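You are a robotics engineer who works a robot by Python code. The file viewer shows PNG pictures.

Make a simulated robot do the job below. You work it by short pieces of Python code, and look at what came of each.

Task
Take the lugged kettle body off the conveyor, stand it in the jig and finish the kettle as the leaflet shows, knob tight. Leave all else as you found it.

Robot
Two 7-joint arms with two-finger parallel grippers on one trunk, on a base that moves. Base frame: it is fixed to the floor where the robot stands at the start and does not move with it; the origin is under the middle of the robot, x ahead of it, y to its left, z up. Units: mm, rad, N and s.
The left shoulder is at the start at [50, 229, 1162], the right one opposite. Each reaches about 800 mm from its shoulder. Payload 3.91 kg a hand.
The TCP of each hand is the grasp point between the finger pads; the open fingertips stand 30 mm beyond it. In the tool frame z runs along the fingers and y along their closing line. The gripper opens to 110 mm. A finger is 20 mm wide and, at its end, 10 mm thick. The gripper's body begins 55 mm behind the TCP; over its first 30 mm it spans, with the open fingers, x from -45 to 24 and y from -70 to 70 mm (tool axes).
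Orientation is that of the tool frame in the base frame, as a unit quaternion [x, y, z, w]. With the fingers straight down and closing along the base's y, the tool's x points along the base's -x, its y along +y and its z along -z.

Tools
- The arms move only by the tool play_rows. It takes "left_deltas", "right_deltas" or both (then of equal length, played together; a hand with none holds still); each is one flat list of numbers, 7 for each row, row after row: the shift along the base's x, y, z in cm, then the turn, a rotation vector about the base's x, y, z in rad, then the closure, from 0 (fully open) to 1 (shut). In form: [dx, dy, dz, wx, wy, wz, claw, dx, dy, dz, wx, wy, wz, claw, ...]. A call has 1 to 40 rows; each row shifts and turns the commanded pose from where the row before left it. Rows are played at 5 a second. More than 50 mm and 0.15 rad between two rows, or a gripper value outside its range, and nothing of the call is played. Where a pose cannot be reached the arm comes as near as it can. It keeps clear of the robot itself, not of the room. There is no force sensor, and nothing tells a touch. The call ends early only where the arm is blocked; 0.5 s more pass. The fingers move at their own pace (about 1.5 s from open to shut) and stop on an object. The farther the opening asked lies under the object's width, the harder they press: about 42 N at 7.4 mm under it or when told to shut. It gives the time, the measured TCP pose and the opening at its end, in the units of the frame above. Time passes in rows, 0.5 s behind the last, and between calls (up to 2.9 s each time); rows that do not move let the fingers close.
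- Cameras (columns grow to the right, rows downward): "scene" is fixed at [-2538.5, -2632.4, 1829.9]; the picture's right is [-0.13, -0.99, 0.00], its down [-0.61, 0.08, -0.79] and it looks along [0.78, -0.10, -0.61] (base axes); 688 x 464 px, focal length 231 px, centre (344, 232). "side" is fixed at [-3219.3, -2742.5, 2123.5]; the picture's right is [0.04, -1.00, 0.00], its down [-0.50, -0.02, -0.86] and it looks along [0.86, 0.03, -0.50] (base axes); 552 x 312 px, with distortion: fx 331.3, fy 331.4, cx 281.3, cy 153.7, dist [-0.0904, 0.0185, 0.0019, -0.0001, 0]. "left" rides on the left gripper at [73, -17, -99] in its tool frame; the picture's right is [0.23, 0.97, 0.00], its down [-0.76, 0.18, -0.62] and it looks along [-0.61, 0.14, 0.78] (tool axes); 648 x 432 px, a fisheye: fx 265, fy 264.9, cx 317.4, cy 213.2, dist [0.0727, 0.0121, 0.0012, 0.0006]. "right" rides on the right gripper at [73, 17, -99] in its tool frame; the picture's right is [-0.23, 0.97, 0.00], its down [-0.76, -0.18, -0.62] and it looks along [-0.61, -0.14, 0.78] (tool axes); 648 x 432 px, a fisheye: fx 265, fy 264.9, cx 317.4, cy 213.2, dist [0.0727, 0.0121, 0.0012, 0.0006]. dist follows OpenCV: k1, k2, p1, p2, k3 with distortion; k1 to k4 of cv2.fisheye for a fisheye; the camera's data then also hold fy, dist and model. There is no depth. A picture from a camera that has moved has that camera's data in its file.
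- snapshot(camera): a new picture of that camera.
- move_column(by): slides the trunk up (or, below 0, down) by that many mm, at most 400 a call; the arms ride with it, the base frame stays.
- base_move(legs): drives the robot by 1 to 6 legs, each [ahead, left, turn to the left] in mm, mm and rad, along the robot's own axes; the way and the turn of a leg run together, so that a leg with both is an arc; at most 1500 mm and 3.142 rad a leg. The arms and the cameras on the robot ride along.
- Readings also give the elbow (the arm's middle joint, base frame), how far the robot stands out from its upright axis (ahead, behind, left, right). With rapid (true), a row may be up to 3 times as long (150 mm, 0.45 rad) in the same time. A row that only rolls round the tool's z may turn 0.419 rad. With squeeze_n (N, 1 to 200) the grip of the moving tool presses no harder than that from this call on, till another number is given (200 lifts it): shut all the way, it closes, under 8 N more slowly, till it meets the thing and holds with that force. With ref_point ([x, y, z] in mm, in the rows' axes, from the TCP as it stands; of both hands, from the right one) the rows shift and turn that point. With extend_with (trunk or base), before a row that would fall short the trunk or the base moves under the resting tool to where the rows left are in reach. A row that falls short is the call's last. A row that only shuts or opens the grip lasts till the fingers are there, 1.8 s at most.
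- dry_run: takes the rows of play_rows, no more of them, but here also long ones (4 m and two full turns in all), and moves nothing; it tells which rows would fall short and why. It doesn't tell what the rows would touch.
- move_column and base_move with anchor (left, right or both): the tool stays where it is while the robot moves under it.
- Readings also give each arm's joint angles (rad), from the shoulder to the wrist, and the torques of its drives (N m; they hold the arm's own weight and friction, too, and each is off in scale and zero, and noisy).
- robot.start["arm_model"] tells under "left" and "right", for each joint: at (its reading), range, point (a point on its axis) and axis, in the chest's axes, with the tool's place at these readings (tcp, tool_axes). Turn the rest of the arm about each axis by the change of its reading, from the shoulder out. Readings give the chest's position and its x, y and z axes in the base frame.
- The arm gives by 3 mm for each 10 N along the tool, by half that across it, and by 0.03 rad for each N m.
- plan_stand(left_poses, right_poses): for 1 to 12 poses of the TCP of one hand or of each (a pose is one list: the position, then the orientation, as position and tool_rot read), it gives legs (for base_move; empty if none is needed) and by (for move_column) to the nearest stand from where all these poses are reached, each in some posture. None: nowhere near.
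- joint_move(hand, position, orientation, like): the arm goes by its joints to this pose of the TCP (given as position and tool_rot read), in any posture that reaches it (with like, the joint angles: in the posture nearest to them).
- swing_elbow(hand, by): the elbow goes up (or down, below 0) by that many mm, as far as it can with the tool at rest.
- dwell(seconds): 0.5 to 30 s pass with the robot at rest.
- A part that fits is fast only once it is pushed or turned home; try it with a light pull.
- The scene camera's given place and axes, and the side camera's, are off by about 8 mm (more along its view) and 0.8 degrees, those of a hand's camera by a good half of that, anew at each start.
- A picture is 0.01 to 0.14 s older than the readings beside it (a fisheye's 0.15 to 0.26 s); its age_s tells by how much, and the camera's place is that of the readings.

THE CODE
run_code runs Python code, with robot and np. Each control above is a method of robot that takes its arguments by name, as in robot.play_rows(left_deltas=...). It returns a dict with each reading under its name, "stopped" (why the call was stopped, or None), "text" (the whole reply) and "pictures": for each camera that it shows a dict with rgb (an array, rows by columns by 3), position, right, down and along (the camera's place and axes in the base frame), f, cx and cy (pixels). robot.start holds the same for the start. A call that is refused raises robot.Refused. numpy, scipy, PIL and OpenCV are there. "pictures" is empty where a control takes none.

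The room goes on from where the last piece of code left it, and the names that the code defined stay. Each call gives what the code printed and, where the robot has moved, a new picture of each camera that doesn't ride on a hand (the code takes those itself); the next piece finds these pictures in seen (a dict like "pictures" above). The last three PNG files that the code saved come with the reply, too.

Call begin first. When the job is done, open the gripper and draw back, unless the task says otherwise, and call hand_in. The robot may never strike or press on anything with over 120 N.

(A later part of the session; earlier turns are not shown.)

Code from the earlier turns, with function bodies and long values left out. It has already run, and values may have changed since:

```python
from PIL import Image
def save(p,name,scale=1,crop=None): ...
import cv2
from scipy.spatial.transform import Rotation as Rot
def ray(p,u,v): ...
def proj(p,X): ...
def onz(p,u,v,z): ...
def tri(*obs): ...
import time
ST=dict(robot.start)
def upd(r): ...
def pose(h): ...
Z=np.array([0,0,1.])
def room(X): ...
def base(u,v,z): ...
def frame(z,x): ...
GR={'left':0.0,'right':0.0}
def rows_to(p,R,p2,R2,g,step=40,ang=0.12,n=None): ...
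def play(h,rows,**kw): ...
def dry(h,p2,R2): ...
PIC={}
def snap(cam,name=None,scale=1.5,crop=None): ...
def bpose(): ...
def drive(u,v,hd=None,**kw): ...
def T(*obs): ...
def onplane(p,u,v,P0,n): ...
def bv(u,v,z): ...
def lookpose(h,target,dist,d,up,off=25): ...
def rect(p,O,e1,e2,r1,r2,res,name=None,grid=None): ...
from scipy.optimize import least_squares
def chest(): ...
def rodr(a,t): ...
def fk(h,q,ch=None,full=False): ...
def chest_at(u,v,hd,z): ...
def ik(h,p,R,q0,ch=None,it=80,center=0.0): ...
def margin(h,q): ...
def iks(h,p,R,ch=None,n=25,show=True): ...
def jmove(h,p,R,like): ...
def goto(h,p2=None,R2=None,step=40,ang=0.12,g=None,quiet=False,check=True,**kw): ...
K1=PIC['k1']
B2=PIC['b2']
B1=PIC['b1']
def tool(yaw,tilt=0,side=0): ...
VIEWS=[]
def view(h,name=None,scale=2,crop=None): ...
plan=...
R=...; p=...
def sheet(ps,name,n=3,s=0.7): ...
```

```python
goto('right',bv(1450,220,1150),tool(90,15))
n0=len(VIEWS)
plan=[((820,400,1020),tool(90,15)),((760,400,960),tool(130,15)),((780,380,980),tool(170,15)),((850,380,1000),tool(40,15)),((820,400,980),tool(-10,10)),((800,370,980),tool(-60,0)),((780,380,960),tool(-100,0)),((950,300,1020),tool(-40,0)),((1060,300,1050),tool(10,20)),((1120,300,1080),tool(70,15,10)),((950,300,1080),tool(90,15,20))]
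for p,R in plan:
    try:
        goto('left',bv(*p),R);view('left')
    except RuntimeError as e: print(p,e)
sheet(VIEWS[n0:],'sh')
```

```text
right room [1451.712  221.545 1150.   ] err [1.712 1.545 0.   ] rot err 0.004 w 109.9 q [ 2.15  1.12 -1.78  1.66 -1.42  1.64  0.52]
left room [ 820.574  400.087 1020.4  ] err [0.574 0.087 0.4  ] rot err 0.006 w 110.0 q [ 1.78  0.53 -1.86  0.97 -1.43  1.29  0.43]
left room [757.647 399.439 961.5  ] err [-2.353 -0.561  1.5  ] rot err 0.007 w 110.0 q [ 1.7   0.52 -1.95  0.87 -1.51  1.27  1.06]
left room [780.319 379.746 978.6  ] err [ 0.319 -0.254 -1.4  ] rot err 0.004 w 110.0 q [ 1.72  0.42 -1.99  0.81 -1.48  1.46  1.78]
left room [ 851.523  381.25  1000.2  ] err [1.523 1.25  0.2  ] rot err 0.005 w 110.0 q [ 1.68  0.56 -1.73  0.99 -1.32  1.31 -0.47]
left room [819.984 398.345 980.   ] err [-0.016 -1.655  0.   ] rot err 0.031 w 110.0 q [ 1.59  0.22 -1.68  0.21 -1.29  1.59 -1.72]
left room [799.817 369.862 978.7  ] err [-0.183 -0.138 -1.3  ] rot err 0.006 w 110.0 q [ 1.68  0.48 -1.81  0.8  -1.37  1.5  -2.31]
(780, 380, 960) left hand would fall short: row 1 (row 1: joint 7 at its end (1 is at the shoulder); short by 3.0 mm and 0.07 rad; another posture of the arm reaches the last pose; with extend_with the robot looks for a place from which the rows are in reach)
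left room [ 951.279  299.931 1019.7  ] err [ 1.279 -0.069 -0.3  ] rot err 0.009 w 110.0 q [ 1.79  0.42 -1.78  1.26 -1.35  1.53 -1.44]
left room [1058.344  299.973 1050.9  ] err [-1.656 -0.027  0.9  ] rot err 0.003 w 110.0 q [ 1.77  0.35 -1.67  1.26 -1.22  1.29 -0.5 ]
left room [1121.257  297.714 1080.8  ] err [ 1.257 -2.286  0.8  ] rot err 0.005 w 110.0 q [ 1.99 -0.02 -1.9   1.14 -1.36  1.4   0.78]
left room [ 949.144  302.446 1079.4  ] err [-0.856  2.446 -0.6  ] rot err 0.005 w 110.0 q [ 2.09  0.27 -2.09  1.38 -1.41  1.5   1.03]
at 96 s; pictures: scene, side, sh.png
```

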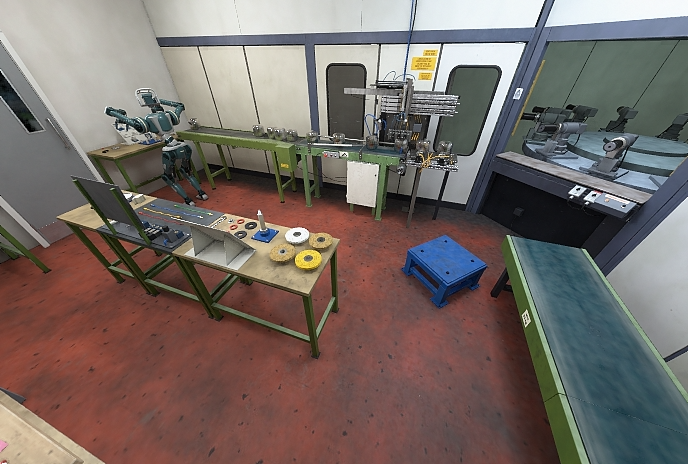

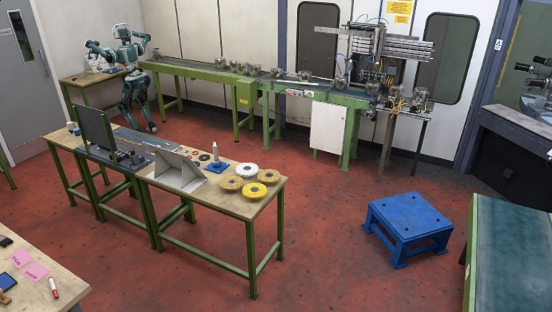

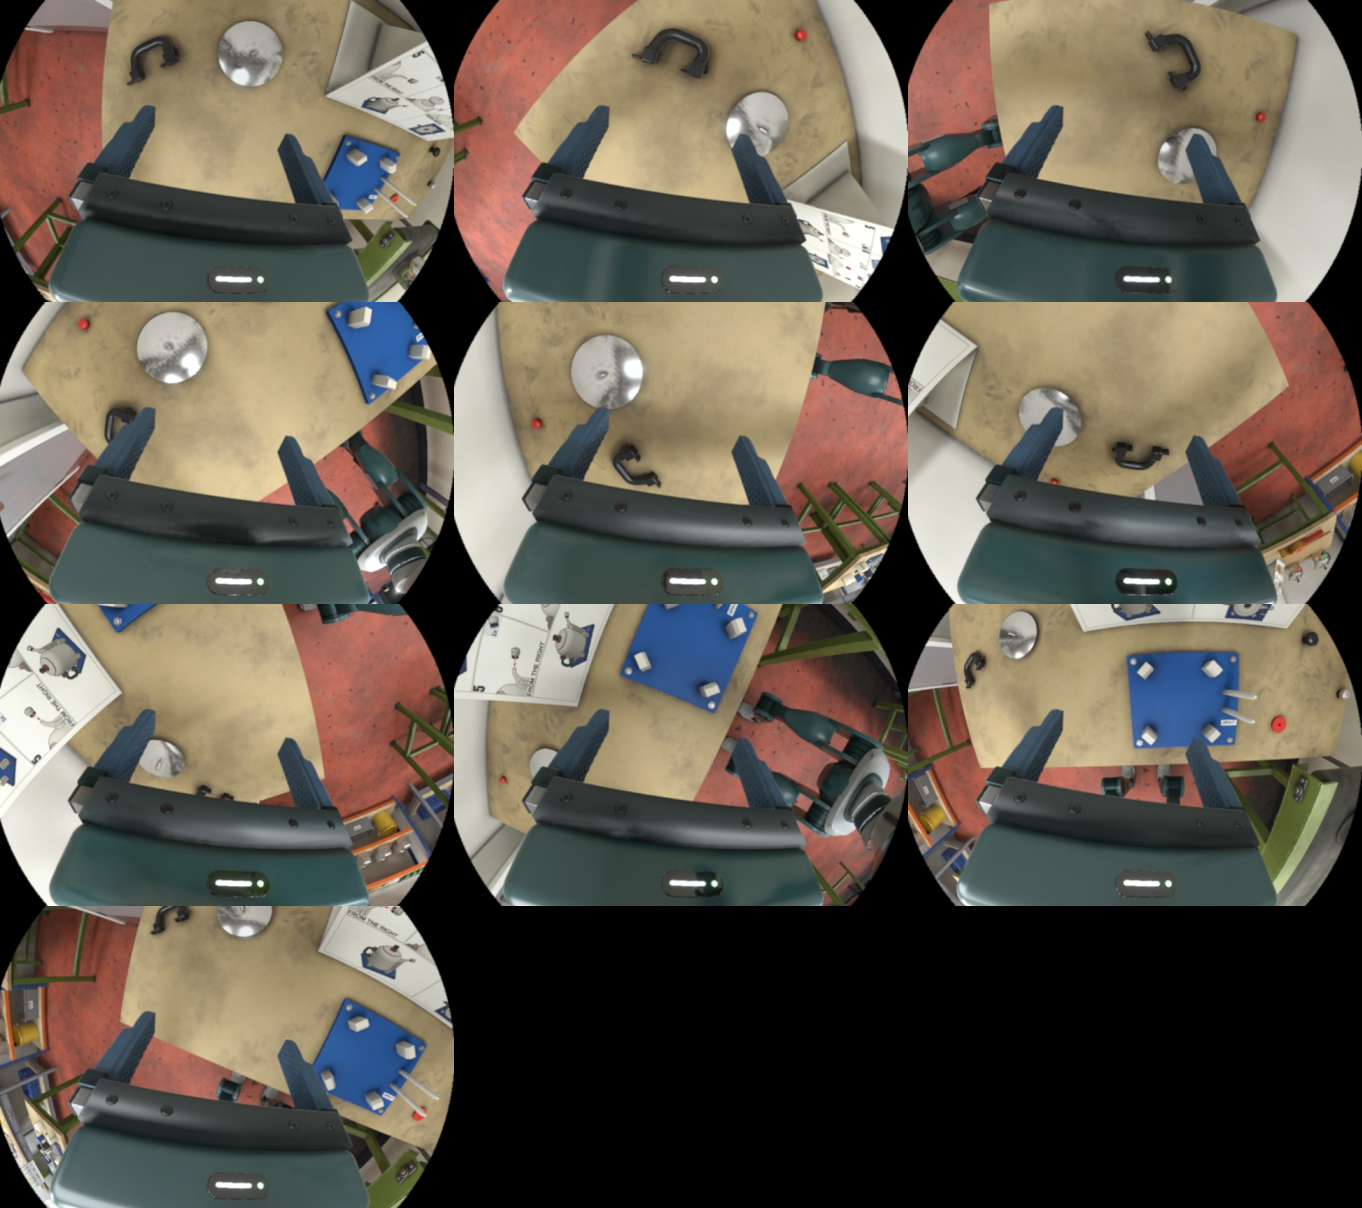

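```python
HE={'left':np.zeros(6),'right':np.zeros(6)}
def cor(P,he=None,dv=None):
    """picture with corrected camera"""
    he=HE[P['hand']] if he is None else he
    raw=P.get('raw',P)
    C=np.stack([raw['right'],raw['down'],raw['along']],1);u_,_,vt=np.linalg.svd(C);C=u_@vt
    pos=np.array(raw['position'])+C@he[:3];C=C@Rot.from_rotvec(he[3:]/1000).as_matrix()
    if dv is not None:
        Rw=Rot.from_rotvec(dv[3:]/1000).as_matrix();t0=P['tcp'][0];pos=t0+Rw@(pos-t0)+dv[:3];C=Rw@C
    Q=dict(P);Q.update(position=pos,right=C[:,0],down=C[:,1],along=C[:,2],raw={k:raw[k] for k in('position','right','down','along')});return Q
def camrays(p,uv):
    uv=np.atleast_2d(np.array(uv,float));xd=(uv[:,0]-p['cx'])/p['f'];yd=(uv[:,1]-p['cy'])/p['fy'];td=np.hypot(xd,yd);th=td.copy();k=p['dist']
    for _ in range(10):
        th-=(th*(1+k[0]*th**2+k[1]*th**4+k[2]*th**6+k[3]*th**8)-td)/(1+3*k[0]*th**2+5*k[1]*th**4+7*k[2]*th**6+9*k[3]*th**8)
    s=np.sin(th)/np.maximum(td,1e-9);return np.stack([xd*s,yd*s,np.cos(th)],1)
def Cm(p): return np.stack([p['right'],p['down'],p['along']],1)
def tablemask(P):
    hsv=cv2.cvtColor(cv2.GaussianBlur(P['rgb'],(0,0),1.0),cv2.COLOR_RGB2HSV)
    m=((hsv[...,0]>14)&(hsv[...,0]<28)&(hsv[...,1]>55)&(hsv[...,1]<140)&(hsv[...,2]>70)).astype(np.uint8)
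    return cv2.erode(cv2.morphologyEx(m,cv2.MORPH_CLOSE,np.ones((3,3))),np.ones((7,7)))
RU=(600,1680);RV=(170,690)
def ortho(P,z):
    g=cv2.cvtColor(P['rgb'],cv2.COLOR_RGB2GRAY).astype(np.float32);m=tablemask(P)
    Q=dict(P);Q['rgb']=np.log(g+5);im=rect(Q,(0,0,z),(1,0,0),(0,1,0),RU,RV,1)
    Q['rgb']=m.astype(np.float32);mm=rect(Q,(0,0,z),(1,0,0),(0,1,0),RU,RV,1)>0.9
    a,b=np.meshgrid(np.arange(RU[0],RU[1]),np.arange(RV[1],RV[0],-1));c=room(P['position'])
    d=np.sqrt((a-c[0])**2+(b-c[1])**2+(c[2]-z)**2);mm&=(d*d/(c[2]-z)<750)
    w=mm.astype(np.float32);bl=lambda s:cv2.GaussianBlur(im*w,(0,0),s)/(cv2.GaussianBlur(w,(0,0),s)+1e-6)
    return (bl(1.3)-bl(7))*w,mm
def matches(Ps,z,sr,hw=20,pairs=None):
    O=[ortho(P,z) for P in Ps];out=[]
    E=[cv2.erode(m.astype(np.uint8),np.ones((2*hw+1,2*hw+1)),borderValue=0) for _,m in O]
    for i in range(len(Ps)):
        for j in range(i+1,len(Ps)):
            if pairs and not pairs(i,j): continue
            for y in range(hw+sr,O[i][0].shape[0]-hw-sr,25):
                for x in range(hw+sr,O[i][0].shape[1]-hw-sr,25):
                    if not(E[i][y,x] and E[j][y,x]):continue
                    t=O[i][0][y-hw:y+hw+1,x-hw:x+hw+1]
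                    if t.std()<0.009:continue
                    s=cv2.matchTemplate(O[j][0][y-hw-sr:y+hw+sr+1,x-hw-sr:x+hw+sr+1],t,cv2.TM_CCOEFF_NORMED)
                    _,mx,_,(a,b)=cv2.minMaxLoc(s)
                    if mx<0.75 or min(a,b)==0 or max(a,b)==2*sr:continue
                    fx=lambda l,c,r:0.5*(l-r)/(l-2*c+r)
                    dx=a-sr+fx(*s[b,a-1:a+2]);dy=b-sr+fx(*s[b-1:b+2,a])
                    out.append((i,j,*proj(Ps[i],bv(RU[0]+x,RV[1]-y,z))[0],*proj(Ps[j],bv(RU[0]+x+dx,RV[1]-y-dy,z))[0]))
    return np.array(out)
CV=list(VIEWS);N=len(CV)
def ba(M,x0,sp=0.7,sr_=2.0):
    I=M[:,0].astype(int);J=M[:,1].astype(int);ri=camrays(CV[0],M[:,2:4]);rj=camrays(CV[0],M[:,4:6])
    def f(x,parts=False):
        Ps=[cor(P,x[0:6] if P['hand']=='left' else x[6:12],x[13+6*k:19+6*k]) for k,P in enumerate(CV)]
        o=np.array([P['position'] for P in Ps]);C=np.array([Cm(P) for P in Ps])
        def hit(I,r):
            d=np.einsum('nij,nj->ni',C[I],r);return (o[I]+d*((x[12]-o[I,2])/d[:,2])[:,None])[:,:2],o[I,2]-x[12]
        a,ha=hit(I,ri);b,hb=hit(J,rj);e=(a-b)*(600/(ha+hb))[:,None]
        if parts:return e
        e=e/0.6;n2=(e**2).sum(1,keepdims=True);e=e*np.sqrt(4*np.log1p(n2/4)/(n2+1e-12))*0.5
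        dv=x[13:].reshape(-1,6)
        return np.r_[e.ravel(),(dv[:,:3]/sp).ravel(),(dv[:,3:]/sr_).ravel(),x[0:3]/4,x[6:9]/4,x[3:6]/8,x[9:12]/8]
    s=least_squares(f,x0,max_nfev=25,diff_step=None);e=f(s.x,True)
    cov=np.linalg.inv(s.jac.T@s.jac)
    print(len(M),'median',np.median(np.linalg.norm(e,axis=1)),'z',s.x[12],'\nL',s.x[:6],'\nR',s.x[6:12],'\nsd',np.sqrt(np.diag(cov))[:13],'\ndv rms',s.x[13:].reshape(-1,6).std(0));return s.x
x=np.r_[np.zeros(12),824,np.zeros(6*N)]
t0=time.time()
M=matches([cor(P) for P in CV],824,14);print(len(M),time.time()-t0)
x=ba(M,x);print(time.time()-t0)
```

```text
3001 17.01952576637268
3001 median 0.1715278469301239 z 821.194683994197 
L [ 0.574 -3.79  -7.603 -0.916  5.175 -0.551] 
R [-2.276 -1.943  6.313 -2.4    3.367 -1.42 ] 
sd [0.334 0.592 1.025 0.973 0.918 1.108 0.426 0.642 1.039 1.165 1.136 1.194 1.054] 
dv rms [0.55  0.452 0.493 0.663 0.705 0.788]
20.39837646484375
at 96 s; pictures: none, as the robot has not moved
```

```python
def applyx(x):
    HE['left']=x[:6].copy();HE['right']=x[6:12].copy()
    return [cor(P,None,x[13+6*k:19+6*k]) for k,P in enumerate(CV)]
C_=applyx(x)
M=matches(C_,x[12],4);x=ba(M,x,0.6,1.2);C_=applyx(x);ZT=x[12]
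print(x[13:].reshape(-1,6))
def top(P,z,r1,r2,res,name=None,grid=None): return rect(P,(0,0,z),(1,0,0),(0,1,0),r1,r2,res,name,grid)
sheet([top(C_[k],ZT+10,(1070,1340),(200,420),2.6,grid=20) for k in(17,8,5,7)],'sh',2,1)
sheet([top(C_[k],ZT+7,(630,770),(385,505),5,grid=10) for k in(9,10,11,14)],'sh2',2,1)
```

```text
3172 median 0.157659576480514 z 821.1885720374555 
L [ 0.578 -3.762 -7.524 -0.781  5.205 -0.578] 
R [-2.218 -2.173  6.682 -2.683  3.318 -1.315] 
sd [0.28  0.5   0.865 0.744 0.672 0.834 0.378 0.547 0.866 0.939 0.906 0.912 0.89 ] 
dv rms [0.559 0.49  0.516 0.417 0.443 0.693]
[[-0.509  0.33   0.461  0.709  0.59   0.099]
 [ 0.252  0.907  0.146  0.24  -0.5   -0.883]
 [-0.612 -0.521 -0.624 -0.578  0.041  0.856]
 [ 0.513 -0.228  0.099 -0.048 -0.703  0.653]
 [ 0.176  0.486  0.622  0.713 -0.047  0.424]
 [ 0.114  0.471 -1.079  0.329 -0.104 -0.084]
 [-0.279 -0.374 -0.686 -0.433  0.629 -0.759]
 [ 0.197  0.277  0.54   0.211 -0.529 -0.3  ]
 [ 0.273 -1.142  0.606 -0.828 -0.754 -0.26 ]
 [-1.109  0.602 -0.143  0.25   0.686  0.208]
 [ 1.416  0.255 -0.465  0.106 -0.197  0.345]
 [ 0.093 -0.109 -0.264  0.116  0.397 -0.199]
 [-1.015  0.222  0.374 -0.353  0.652 -0.888]
 [ 0.07  -0.544  0.699 -0.507 -0.269 -1.06 ]
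 [ 0.156 -0.343 -0.284 -0.164  0.362 -0.945]
 [ 0.591 -0.315  0.522  0.403  0.212  1.726]
 [-0.23  -0.278  0.248  0.004  0.217  0.283]
 [ 0.054 -0.169 -0.159  0.03  -0.091  0.293]
 [-0.151  0.474 -0.616  0.49   0.103  0.304]]
at 96 s; pictures: sh.png, sh2.png
```

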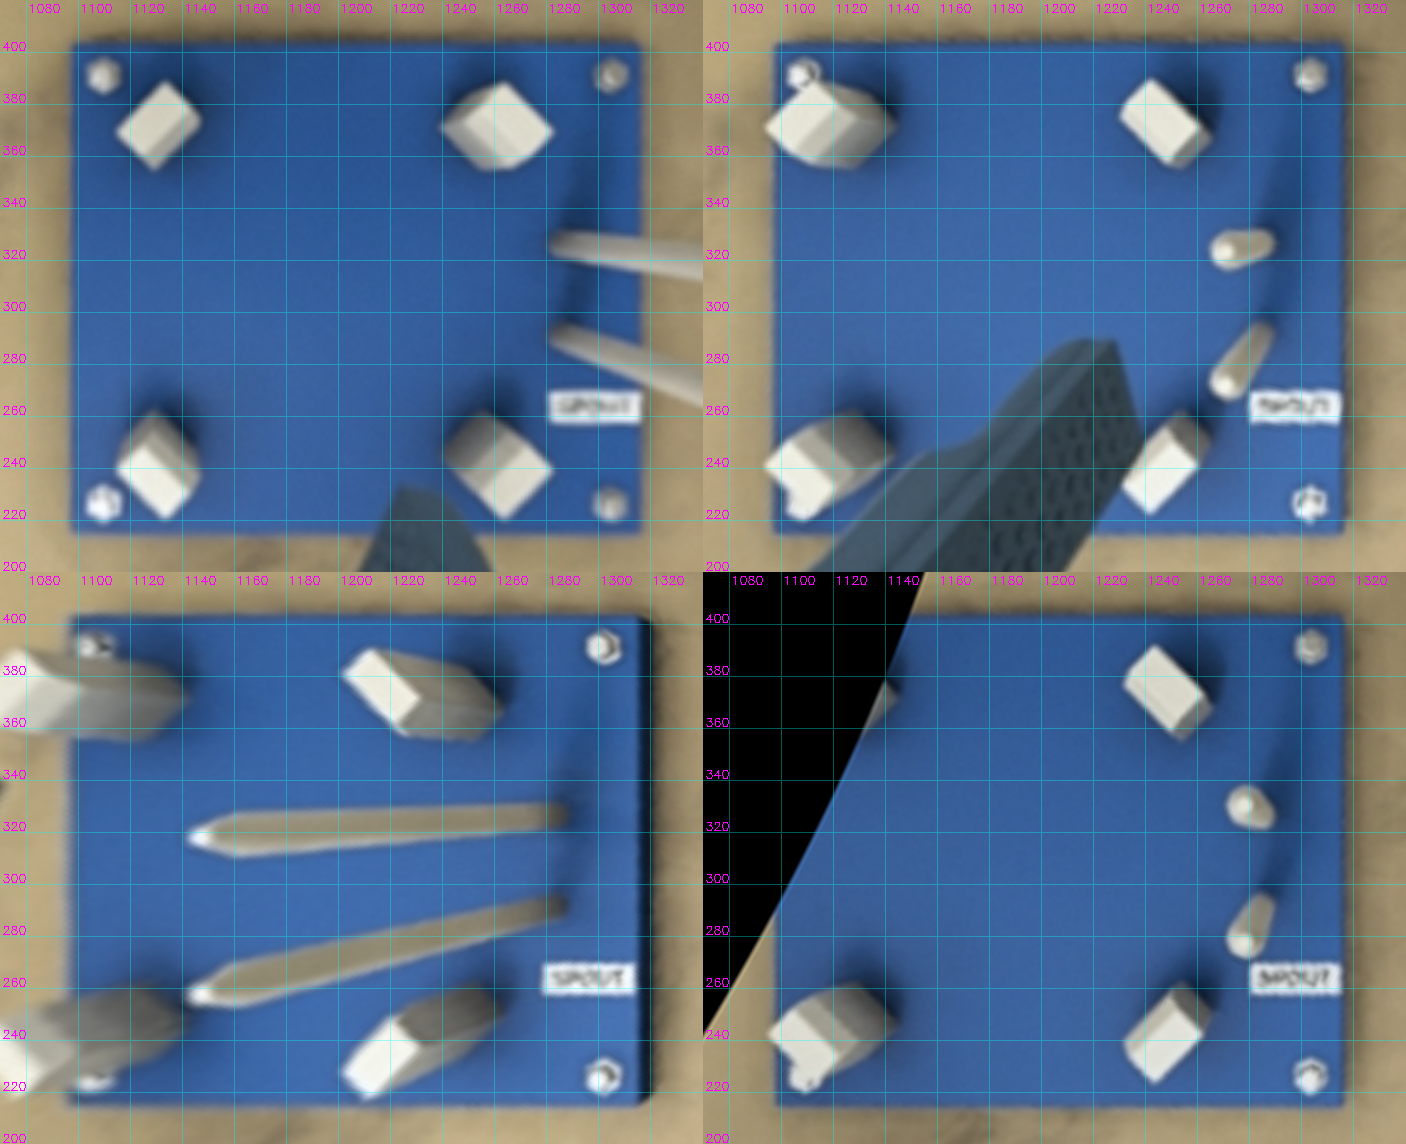

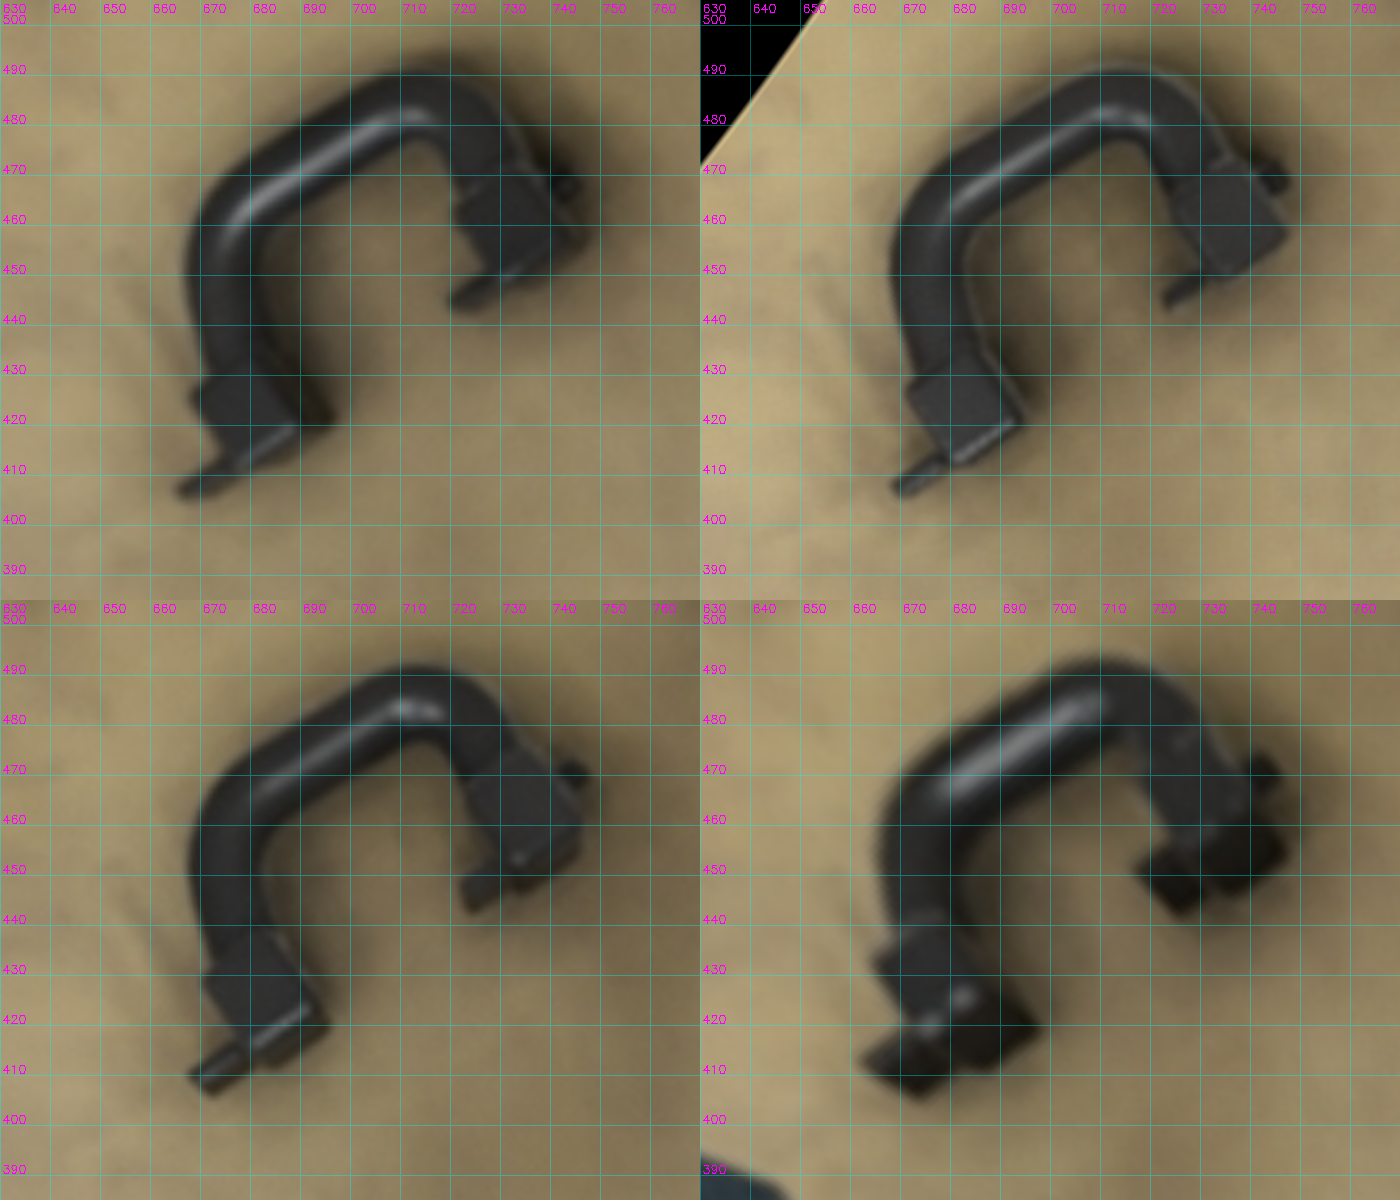

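```python
goto('left',bv(880,150,1150),tool(90,10))
goto('right',bv(1400,150,1200),tool(90,15))
r=drive(1130,-260,np.radians(45))
print(room(pose('right')[0]),room(pose('left')[0]))
n0=len(VIEWS)
plan=[((1670,-40,1180),tool(0,15)),((1760,-50,1170),tool(0,-10)),((1780,-20,1160),tool(90,-5)),((1770,-110,1150),tool(150,0))]
for p,R in plan:
    try:
        goto('right',bv(*p),R);view('right')
    except RuntimeError as e: print(p,e)
sheet(VIEWS[n0:],'sh',2,1.1)
```

```text
left room [ 882.772  146.718 1149.1  ] err [ 2.772 -3.282 -0.9  ] rot err 0.003 w 110.0 q [ 2.36  0.87 -1.92  2.   -1.17  1.54  1.06]
right room [1398.785  149.429 1199.6  ] err [-1.215 -0.571 -0.4  ] rot err 0.006 w 109.9 q [ 2.31  1.14 -1.71  1.89 -1.28  1.78  0.76]
base [1128.951 -252.982    0.789] stands [482.0, 295.0, 521.0, 568.0]
[1638.412 -187.361 1199.9  ] [1269.287  172.211 1150.   ]
right room [1670.671  -39.347 1180.9  ] err [0.671 0.653 0.9  ] rot err 0.003 w 109.9 q [ 2.16  0.59 -1.85  1.38 -1.37  1.72  1.51]
right room [1759.93   -50.225 1170.7  ] err [-0.07  -0.225  0.7  ] rot err 0.006 w 109.9 q [ 1.95  0.37 -1.81  0.43 -1.2   1.97  0.89]
(1780, -20, 1160) right hand would fall short: row 1 (row 1: joint 3, 4, 6 at its end (1 is at the shoulder); short by 28.0 mm and 1.082 rad; the last pose is in reach with the trunk moved by 50.0 mm; with extend_with the robot looks for a place from which the rows are in reach)
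right room [1768.683 -110.819 1148.9  ] err [-1.317 -0.819 -1.1  ] rot err 0.007 w 109.9 q [ 1.97  0.74 -1.7   1.05 -1.39  1.84 -1.52]
at 110 s; pictures: scene, side, sh.png
```

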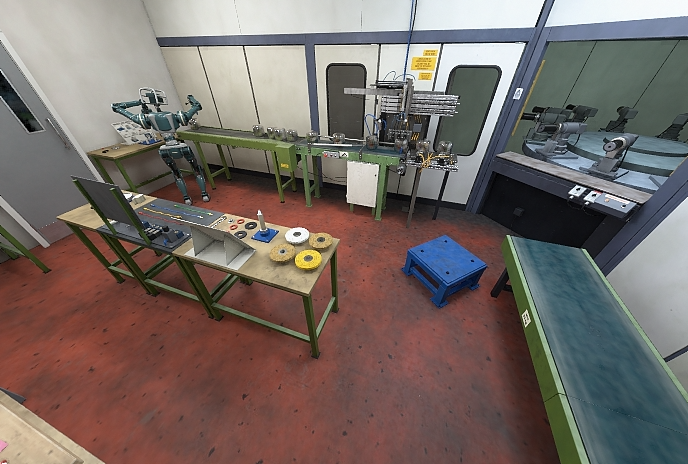

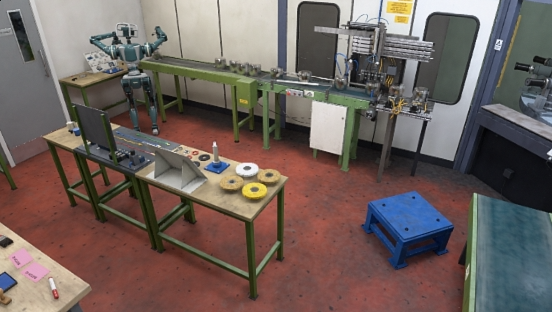

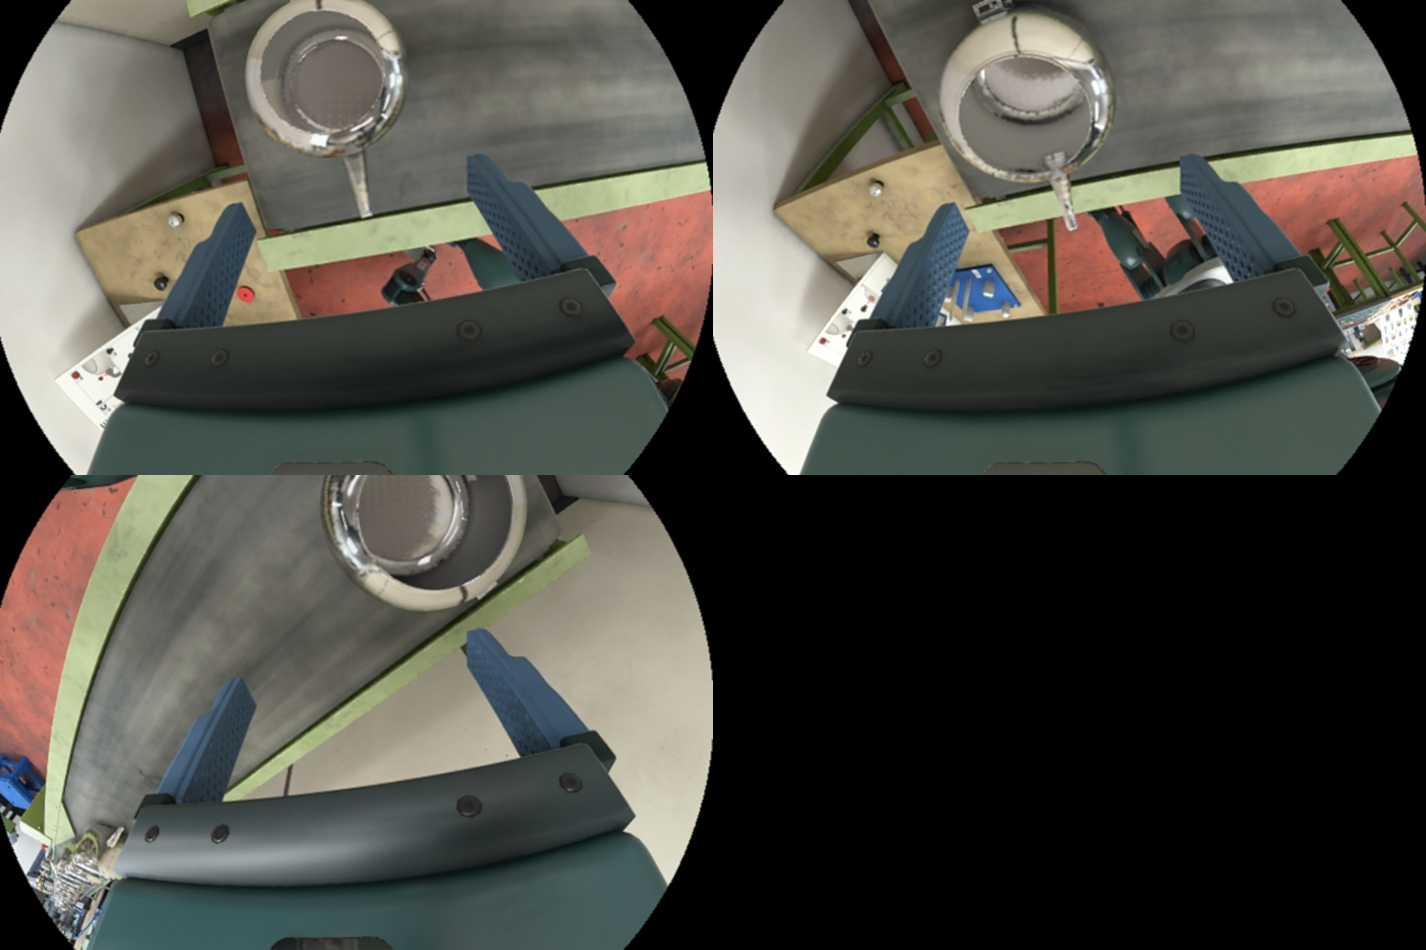

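```python
KV=[cor(P) for P in VIEWS[n0:]]
K1['hand']='right';B2['hand']='right';K1c=cor(K1)
p,R=lookpose('right',(1745,-20,985),300,(0.1,0.95,-0.2),(0,0,1),15)
print(room(p),dry('right',p,R))
sheet([top(P,1035,(1620,1880),(-130,80),2.7,grid=20) for P in KV+[K1c]],'sh',2,1)
```

```text
[1708.126 -207.915  979.073] every row is in reach
at 110 s; pictures: scene, side, sh.png
```

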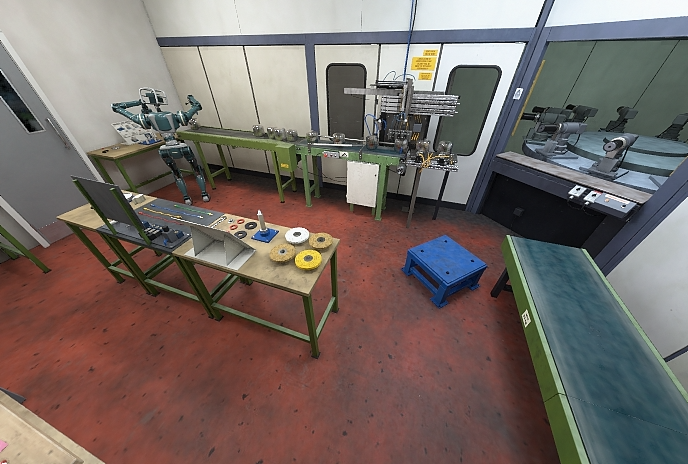

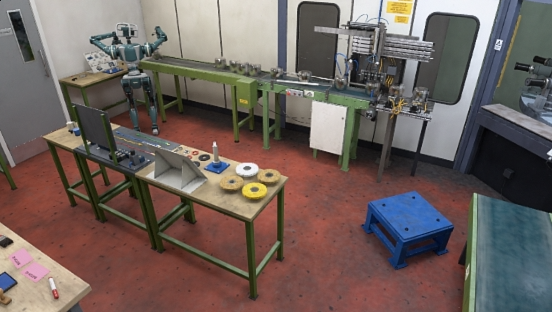

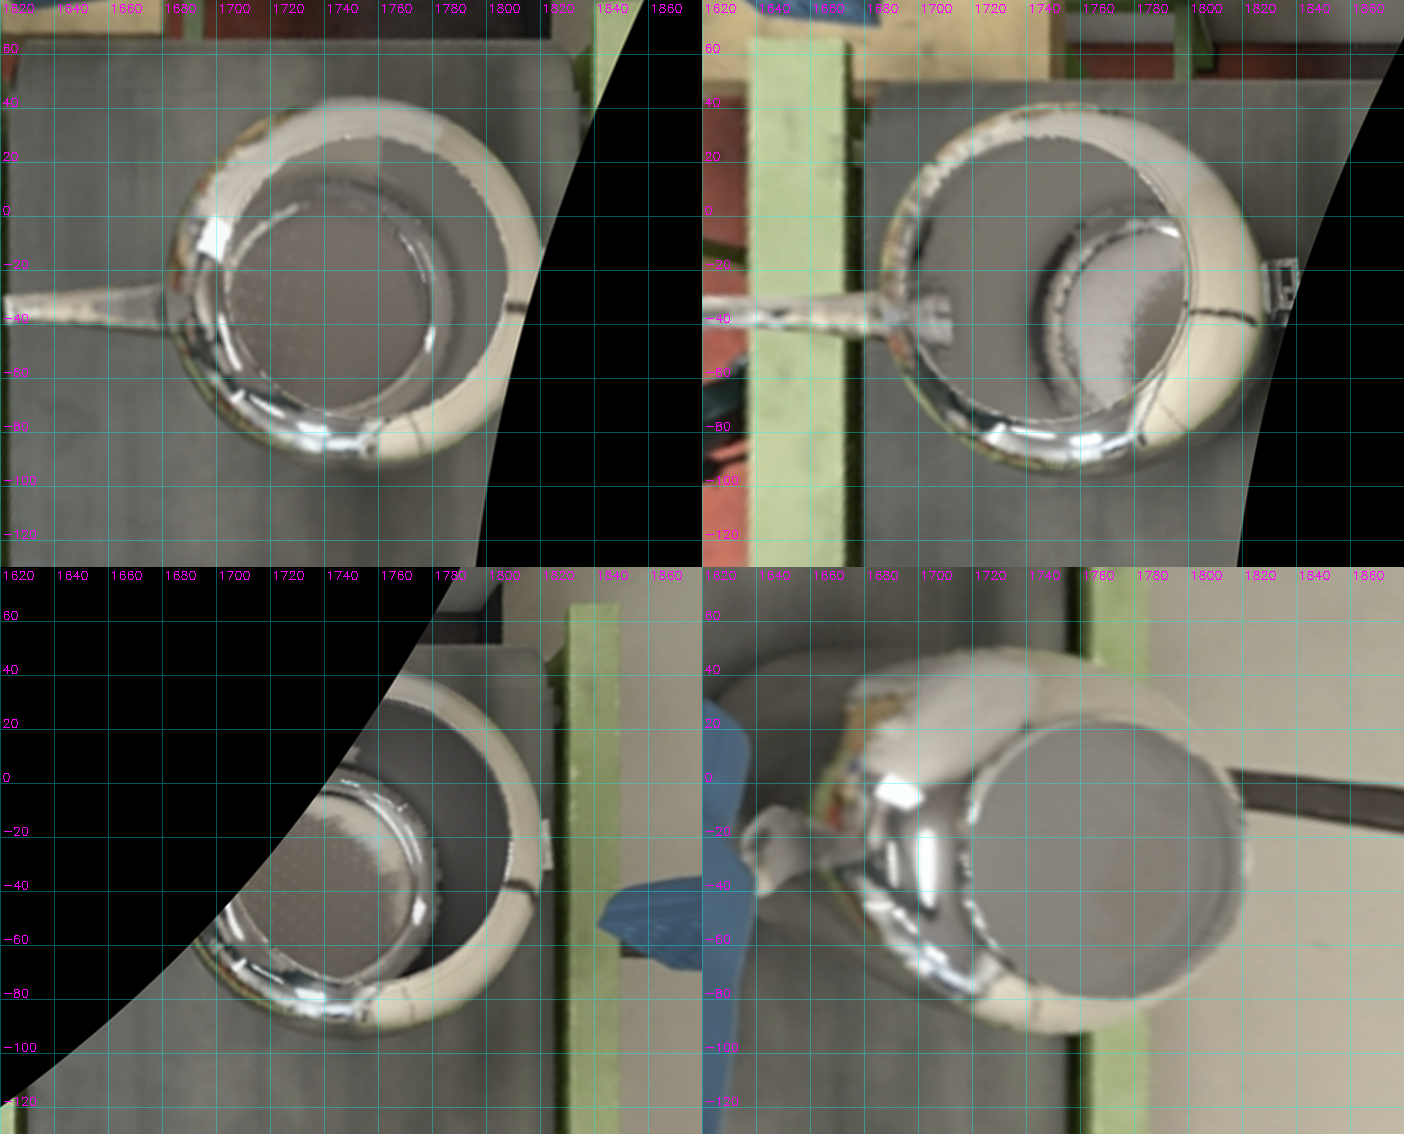

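```python
p,R=lookpose('right',(1740,-25,1000),310,(0.1,0.95,-0.25),(0,0,1),18)
print(room(p))
goto('right',p+130*Z,R)
print(room(ST['right_elbow']),room(fk('right',ST['right_joint angles'],None,True)[2][5]))
goto('right',p,R);KS=cor(view('right','ks',2))
rect(KS,(0,-24,0),(1,0,0),(0,0,1),(1600,1880),(880,1090),4.5,'c',10)
```

```text
[1702.489 -218.961 1011.368]
right room [1703.923 -217.896 1142.8  ] err [1.433 1.064 1.432] rot err 0.006 w 109.9 q [ 1.74  1.85 -1.79  2.01  0.12  0.52 -1.75]
[1496.875 -640.141 1144.9  ] [1684.99  -407.444 1130.991]
right room [1704.1   -218.255 1012.1  ] err [1.611 0.706 0.732] rot err 0.007 w 109.9 q [ 1.81  1.74 -2.3   1.88  0.56  0.69 -2.43]
at 116 s; pictures: scene, side, ks.png, c.png
```

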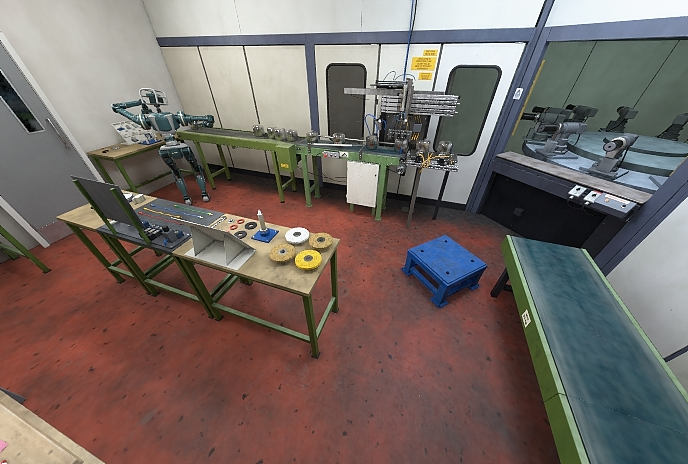

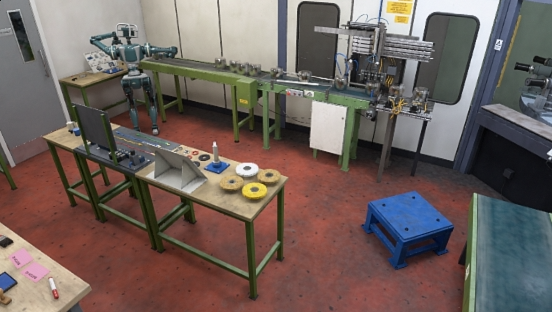

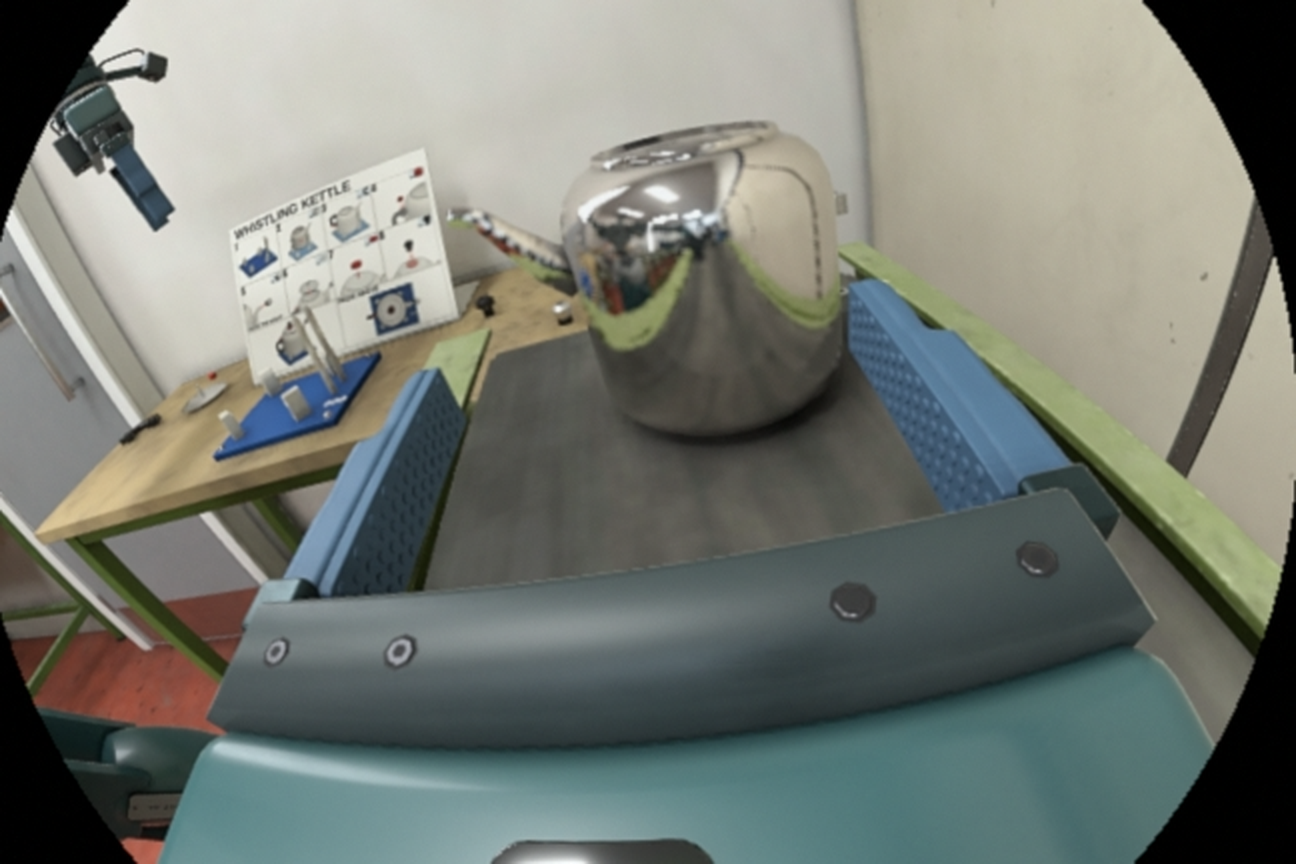

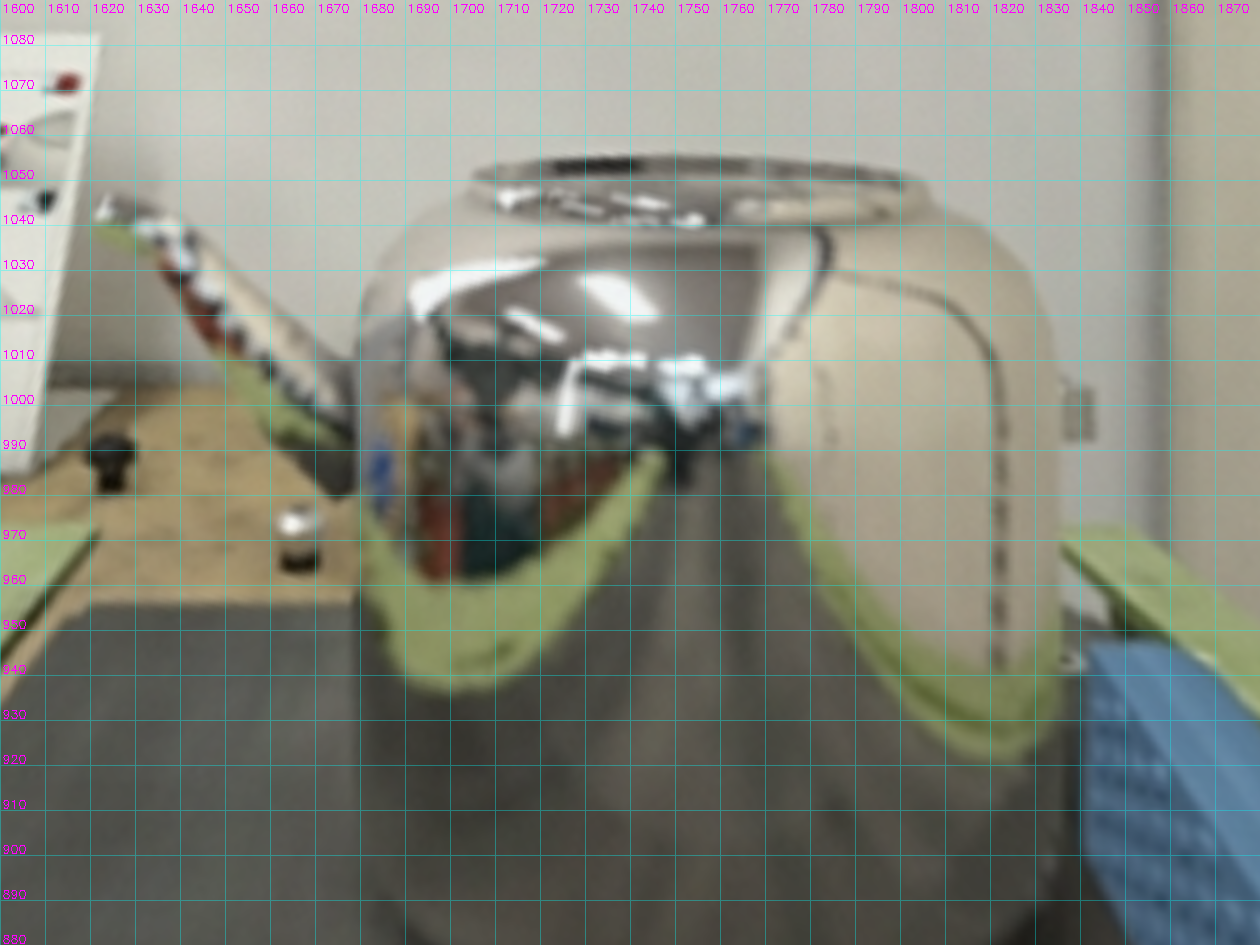

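```python
def toolcam(P):
    """picture with camera expressed in the tool frame"""
    p,R=P['tcp'];Q=dict(P);Ri=R.inv()
    Q.update(position=Ri.apply(P['position']-p),right=Ri.apply(P['right']),down=Ri.apply(P['down']),along=Ri.apply(P['along']));return Q
def asroom(Q):
    """treat Q's frame as if it were the room frame (for rect)"""
    Q=dict(Q)
    for k in('position','right','down','along'):Q[k]=bv(*Q[k])
    return Q
def trect(P,O,e1,e2,r1,r2,res,name=None,grid=None): return rect(asroom(toolcam(P)),O,e1,e2,r1,r2,res,name,grid)
for P in (KS,C_[10]): print(toolcam(P)['position'])
a=trect(KS,(10,0,0),(0,1,0),(0,0,1),(-95,95),(-65,45),6.5,None,10)
b=trect(C_[10],(10,0,0),(0,1,0),(0,0,1),(-95,95),(-65,45),6.5,None,10)
sheet([a,b],'sh',1,1)
goto('right',pose('right')[0]+150*Z)
```

```text
[ 71.829  15.721 -92.797]
[  79.699  -18.422 -101.969]
right room [1703.062 -220.218 1164.3  ] err [-0.851 -0.309  0.8  ] rot err 0.003 w 109.9 q [ 1.64  1.85 -1.65  2.02  0.11  0.51 -1.69]
at 118 s; pictures: scene, side, sh.png
```

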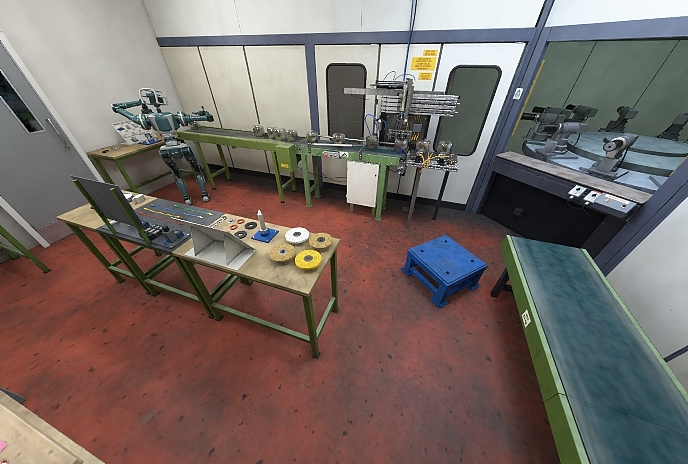

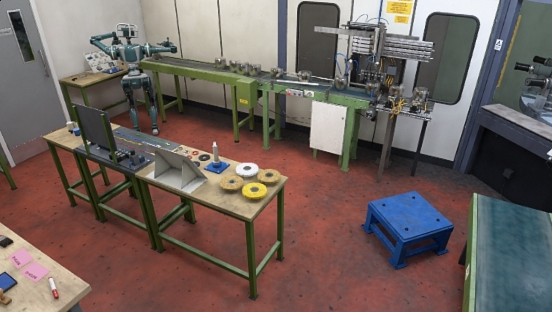

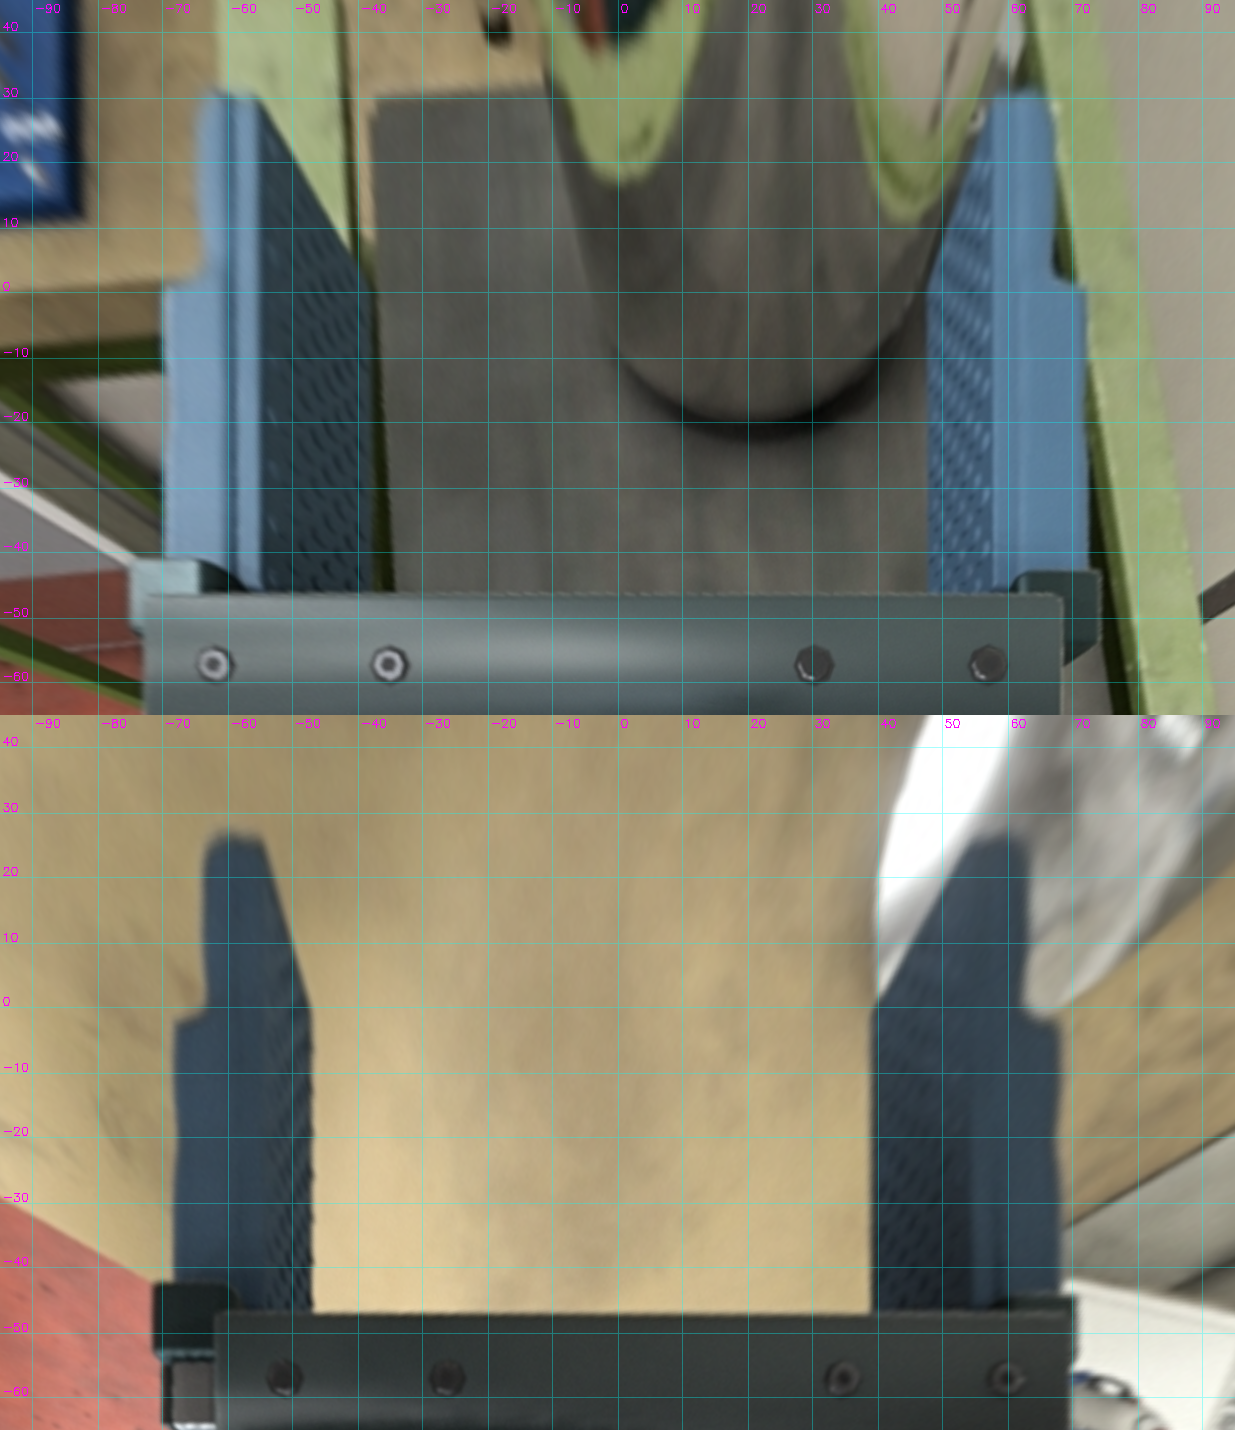

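```python
def zoom(P,c,hw,s,pts=None,grid=10,gamma=1.0):
    """zoom around pixel c; grid labels are in picture pixels"""
    hw=np.broadcast_to(hw,2);x0,y0=c[0]-hw[0],c[1]-hw[1]
    Mx=np.array([[s,0,-x0*s],[0,s,-y0*s]],float)
    src=P['rgb'] if gamma==1 else (255*(P['rgb']/255.)**gamma).astype(np.uint8)
    im=cv2.warpAffine(src,Mx,(int(2*hw[0]*s),int(2*hw[1]*s)),flags=cv2.INTER_CUBIC)
    if grid:
        for x in np.arange(np.ceil(x0/grid)*grid,x0+2*hw[0],grid):
            X=int(round((x-x0)*s));cv2.line(im,(X,0),(X,8),(255,0,255),1);cv2.putText(im,'%d'%x,(X+2,18),0,0.38,(255,0,255),1)
        for y in np.arange(np.ceil(y0/grid)*grid,y0+2*hw[1],grid):
            Y=int(round((y-y0)*s));cv2.line(im,(0,Y),(8,Y),(255,0,255),1);cv2.putText(im,'%d'%y,(9,Y+4),0,0.38,(255,0,255),1)
    if pts is not None:
        for q in np.atleast_2d(pts):
            cv2.circle(im,(int(round((q[0]-x0)*s*16)),int(round((q[1]-y0)*s*16))),24,(0,255,0),-1,cv2.LINE_AA,4)
    return im
FT=np.array([[10,-55,30],[-10,-55,30],[10,55,30],[-10,55,30.]])
ims=[]
for P in (C_[10],C_[12],KV[0],C_[2]):
    uv=proj(toolcam(P),FT);print(uv)
    ims+=[zoom(P,np.round(uv[:2].mean(0)),28,6,uv),zoom(P,np.round(uv[2:].mean(0)),28,6,uv)]
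sheet(ims,'sh',4,1)
```

```text
[[223.043 148.927]
 [221.888 178.929]
 [407.079 186.703]
 [394.409 211.779]]
[[221.618 150.256]
 [220.655 179.899]
 [404.618 187.456]
 [392.159 212.348]]
[[221.655 179.978]
 [235.446 207.375]
 [421.379 139.324]
 [421.765 172.149]]
[[218.771 180.768]
 [232.774 208.36 ]
 [419.483 139.302]
 [420.092 172.456]]
at 118 s; pictures: sh.png
```

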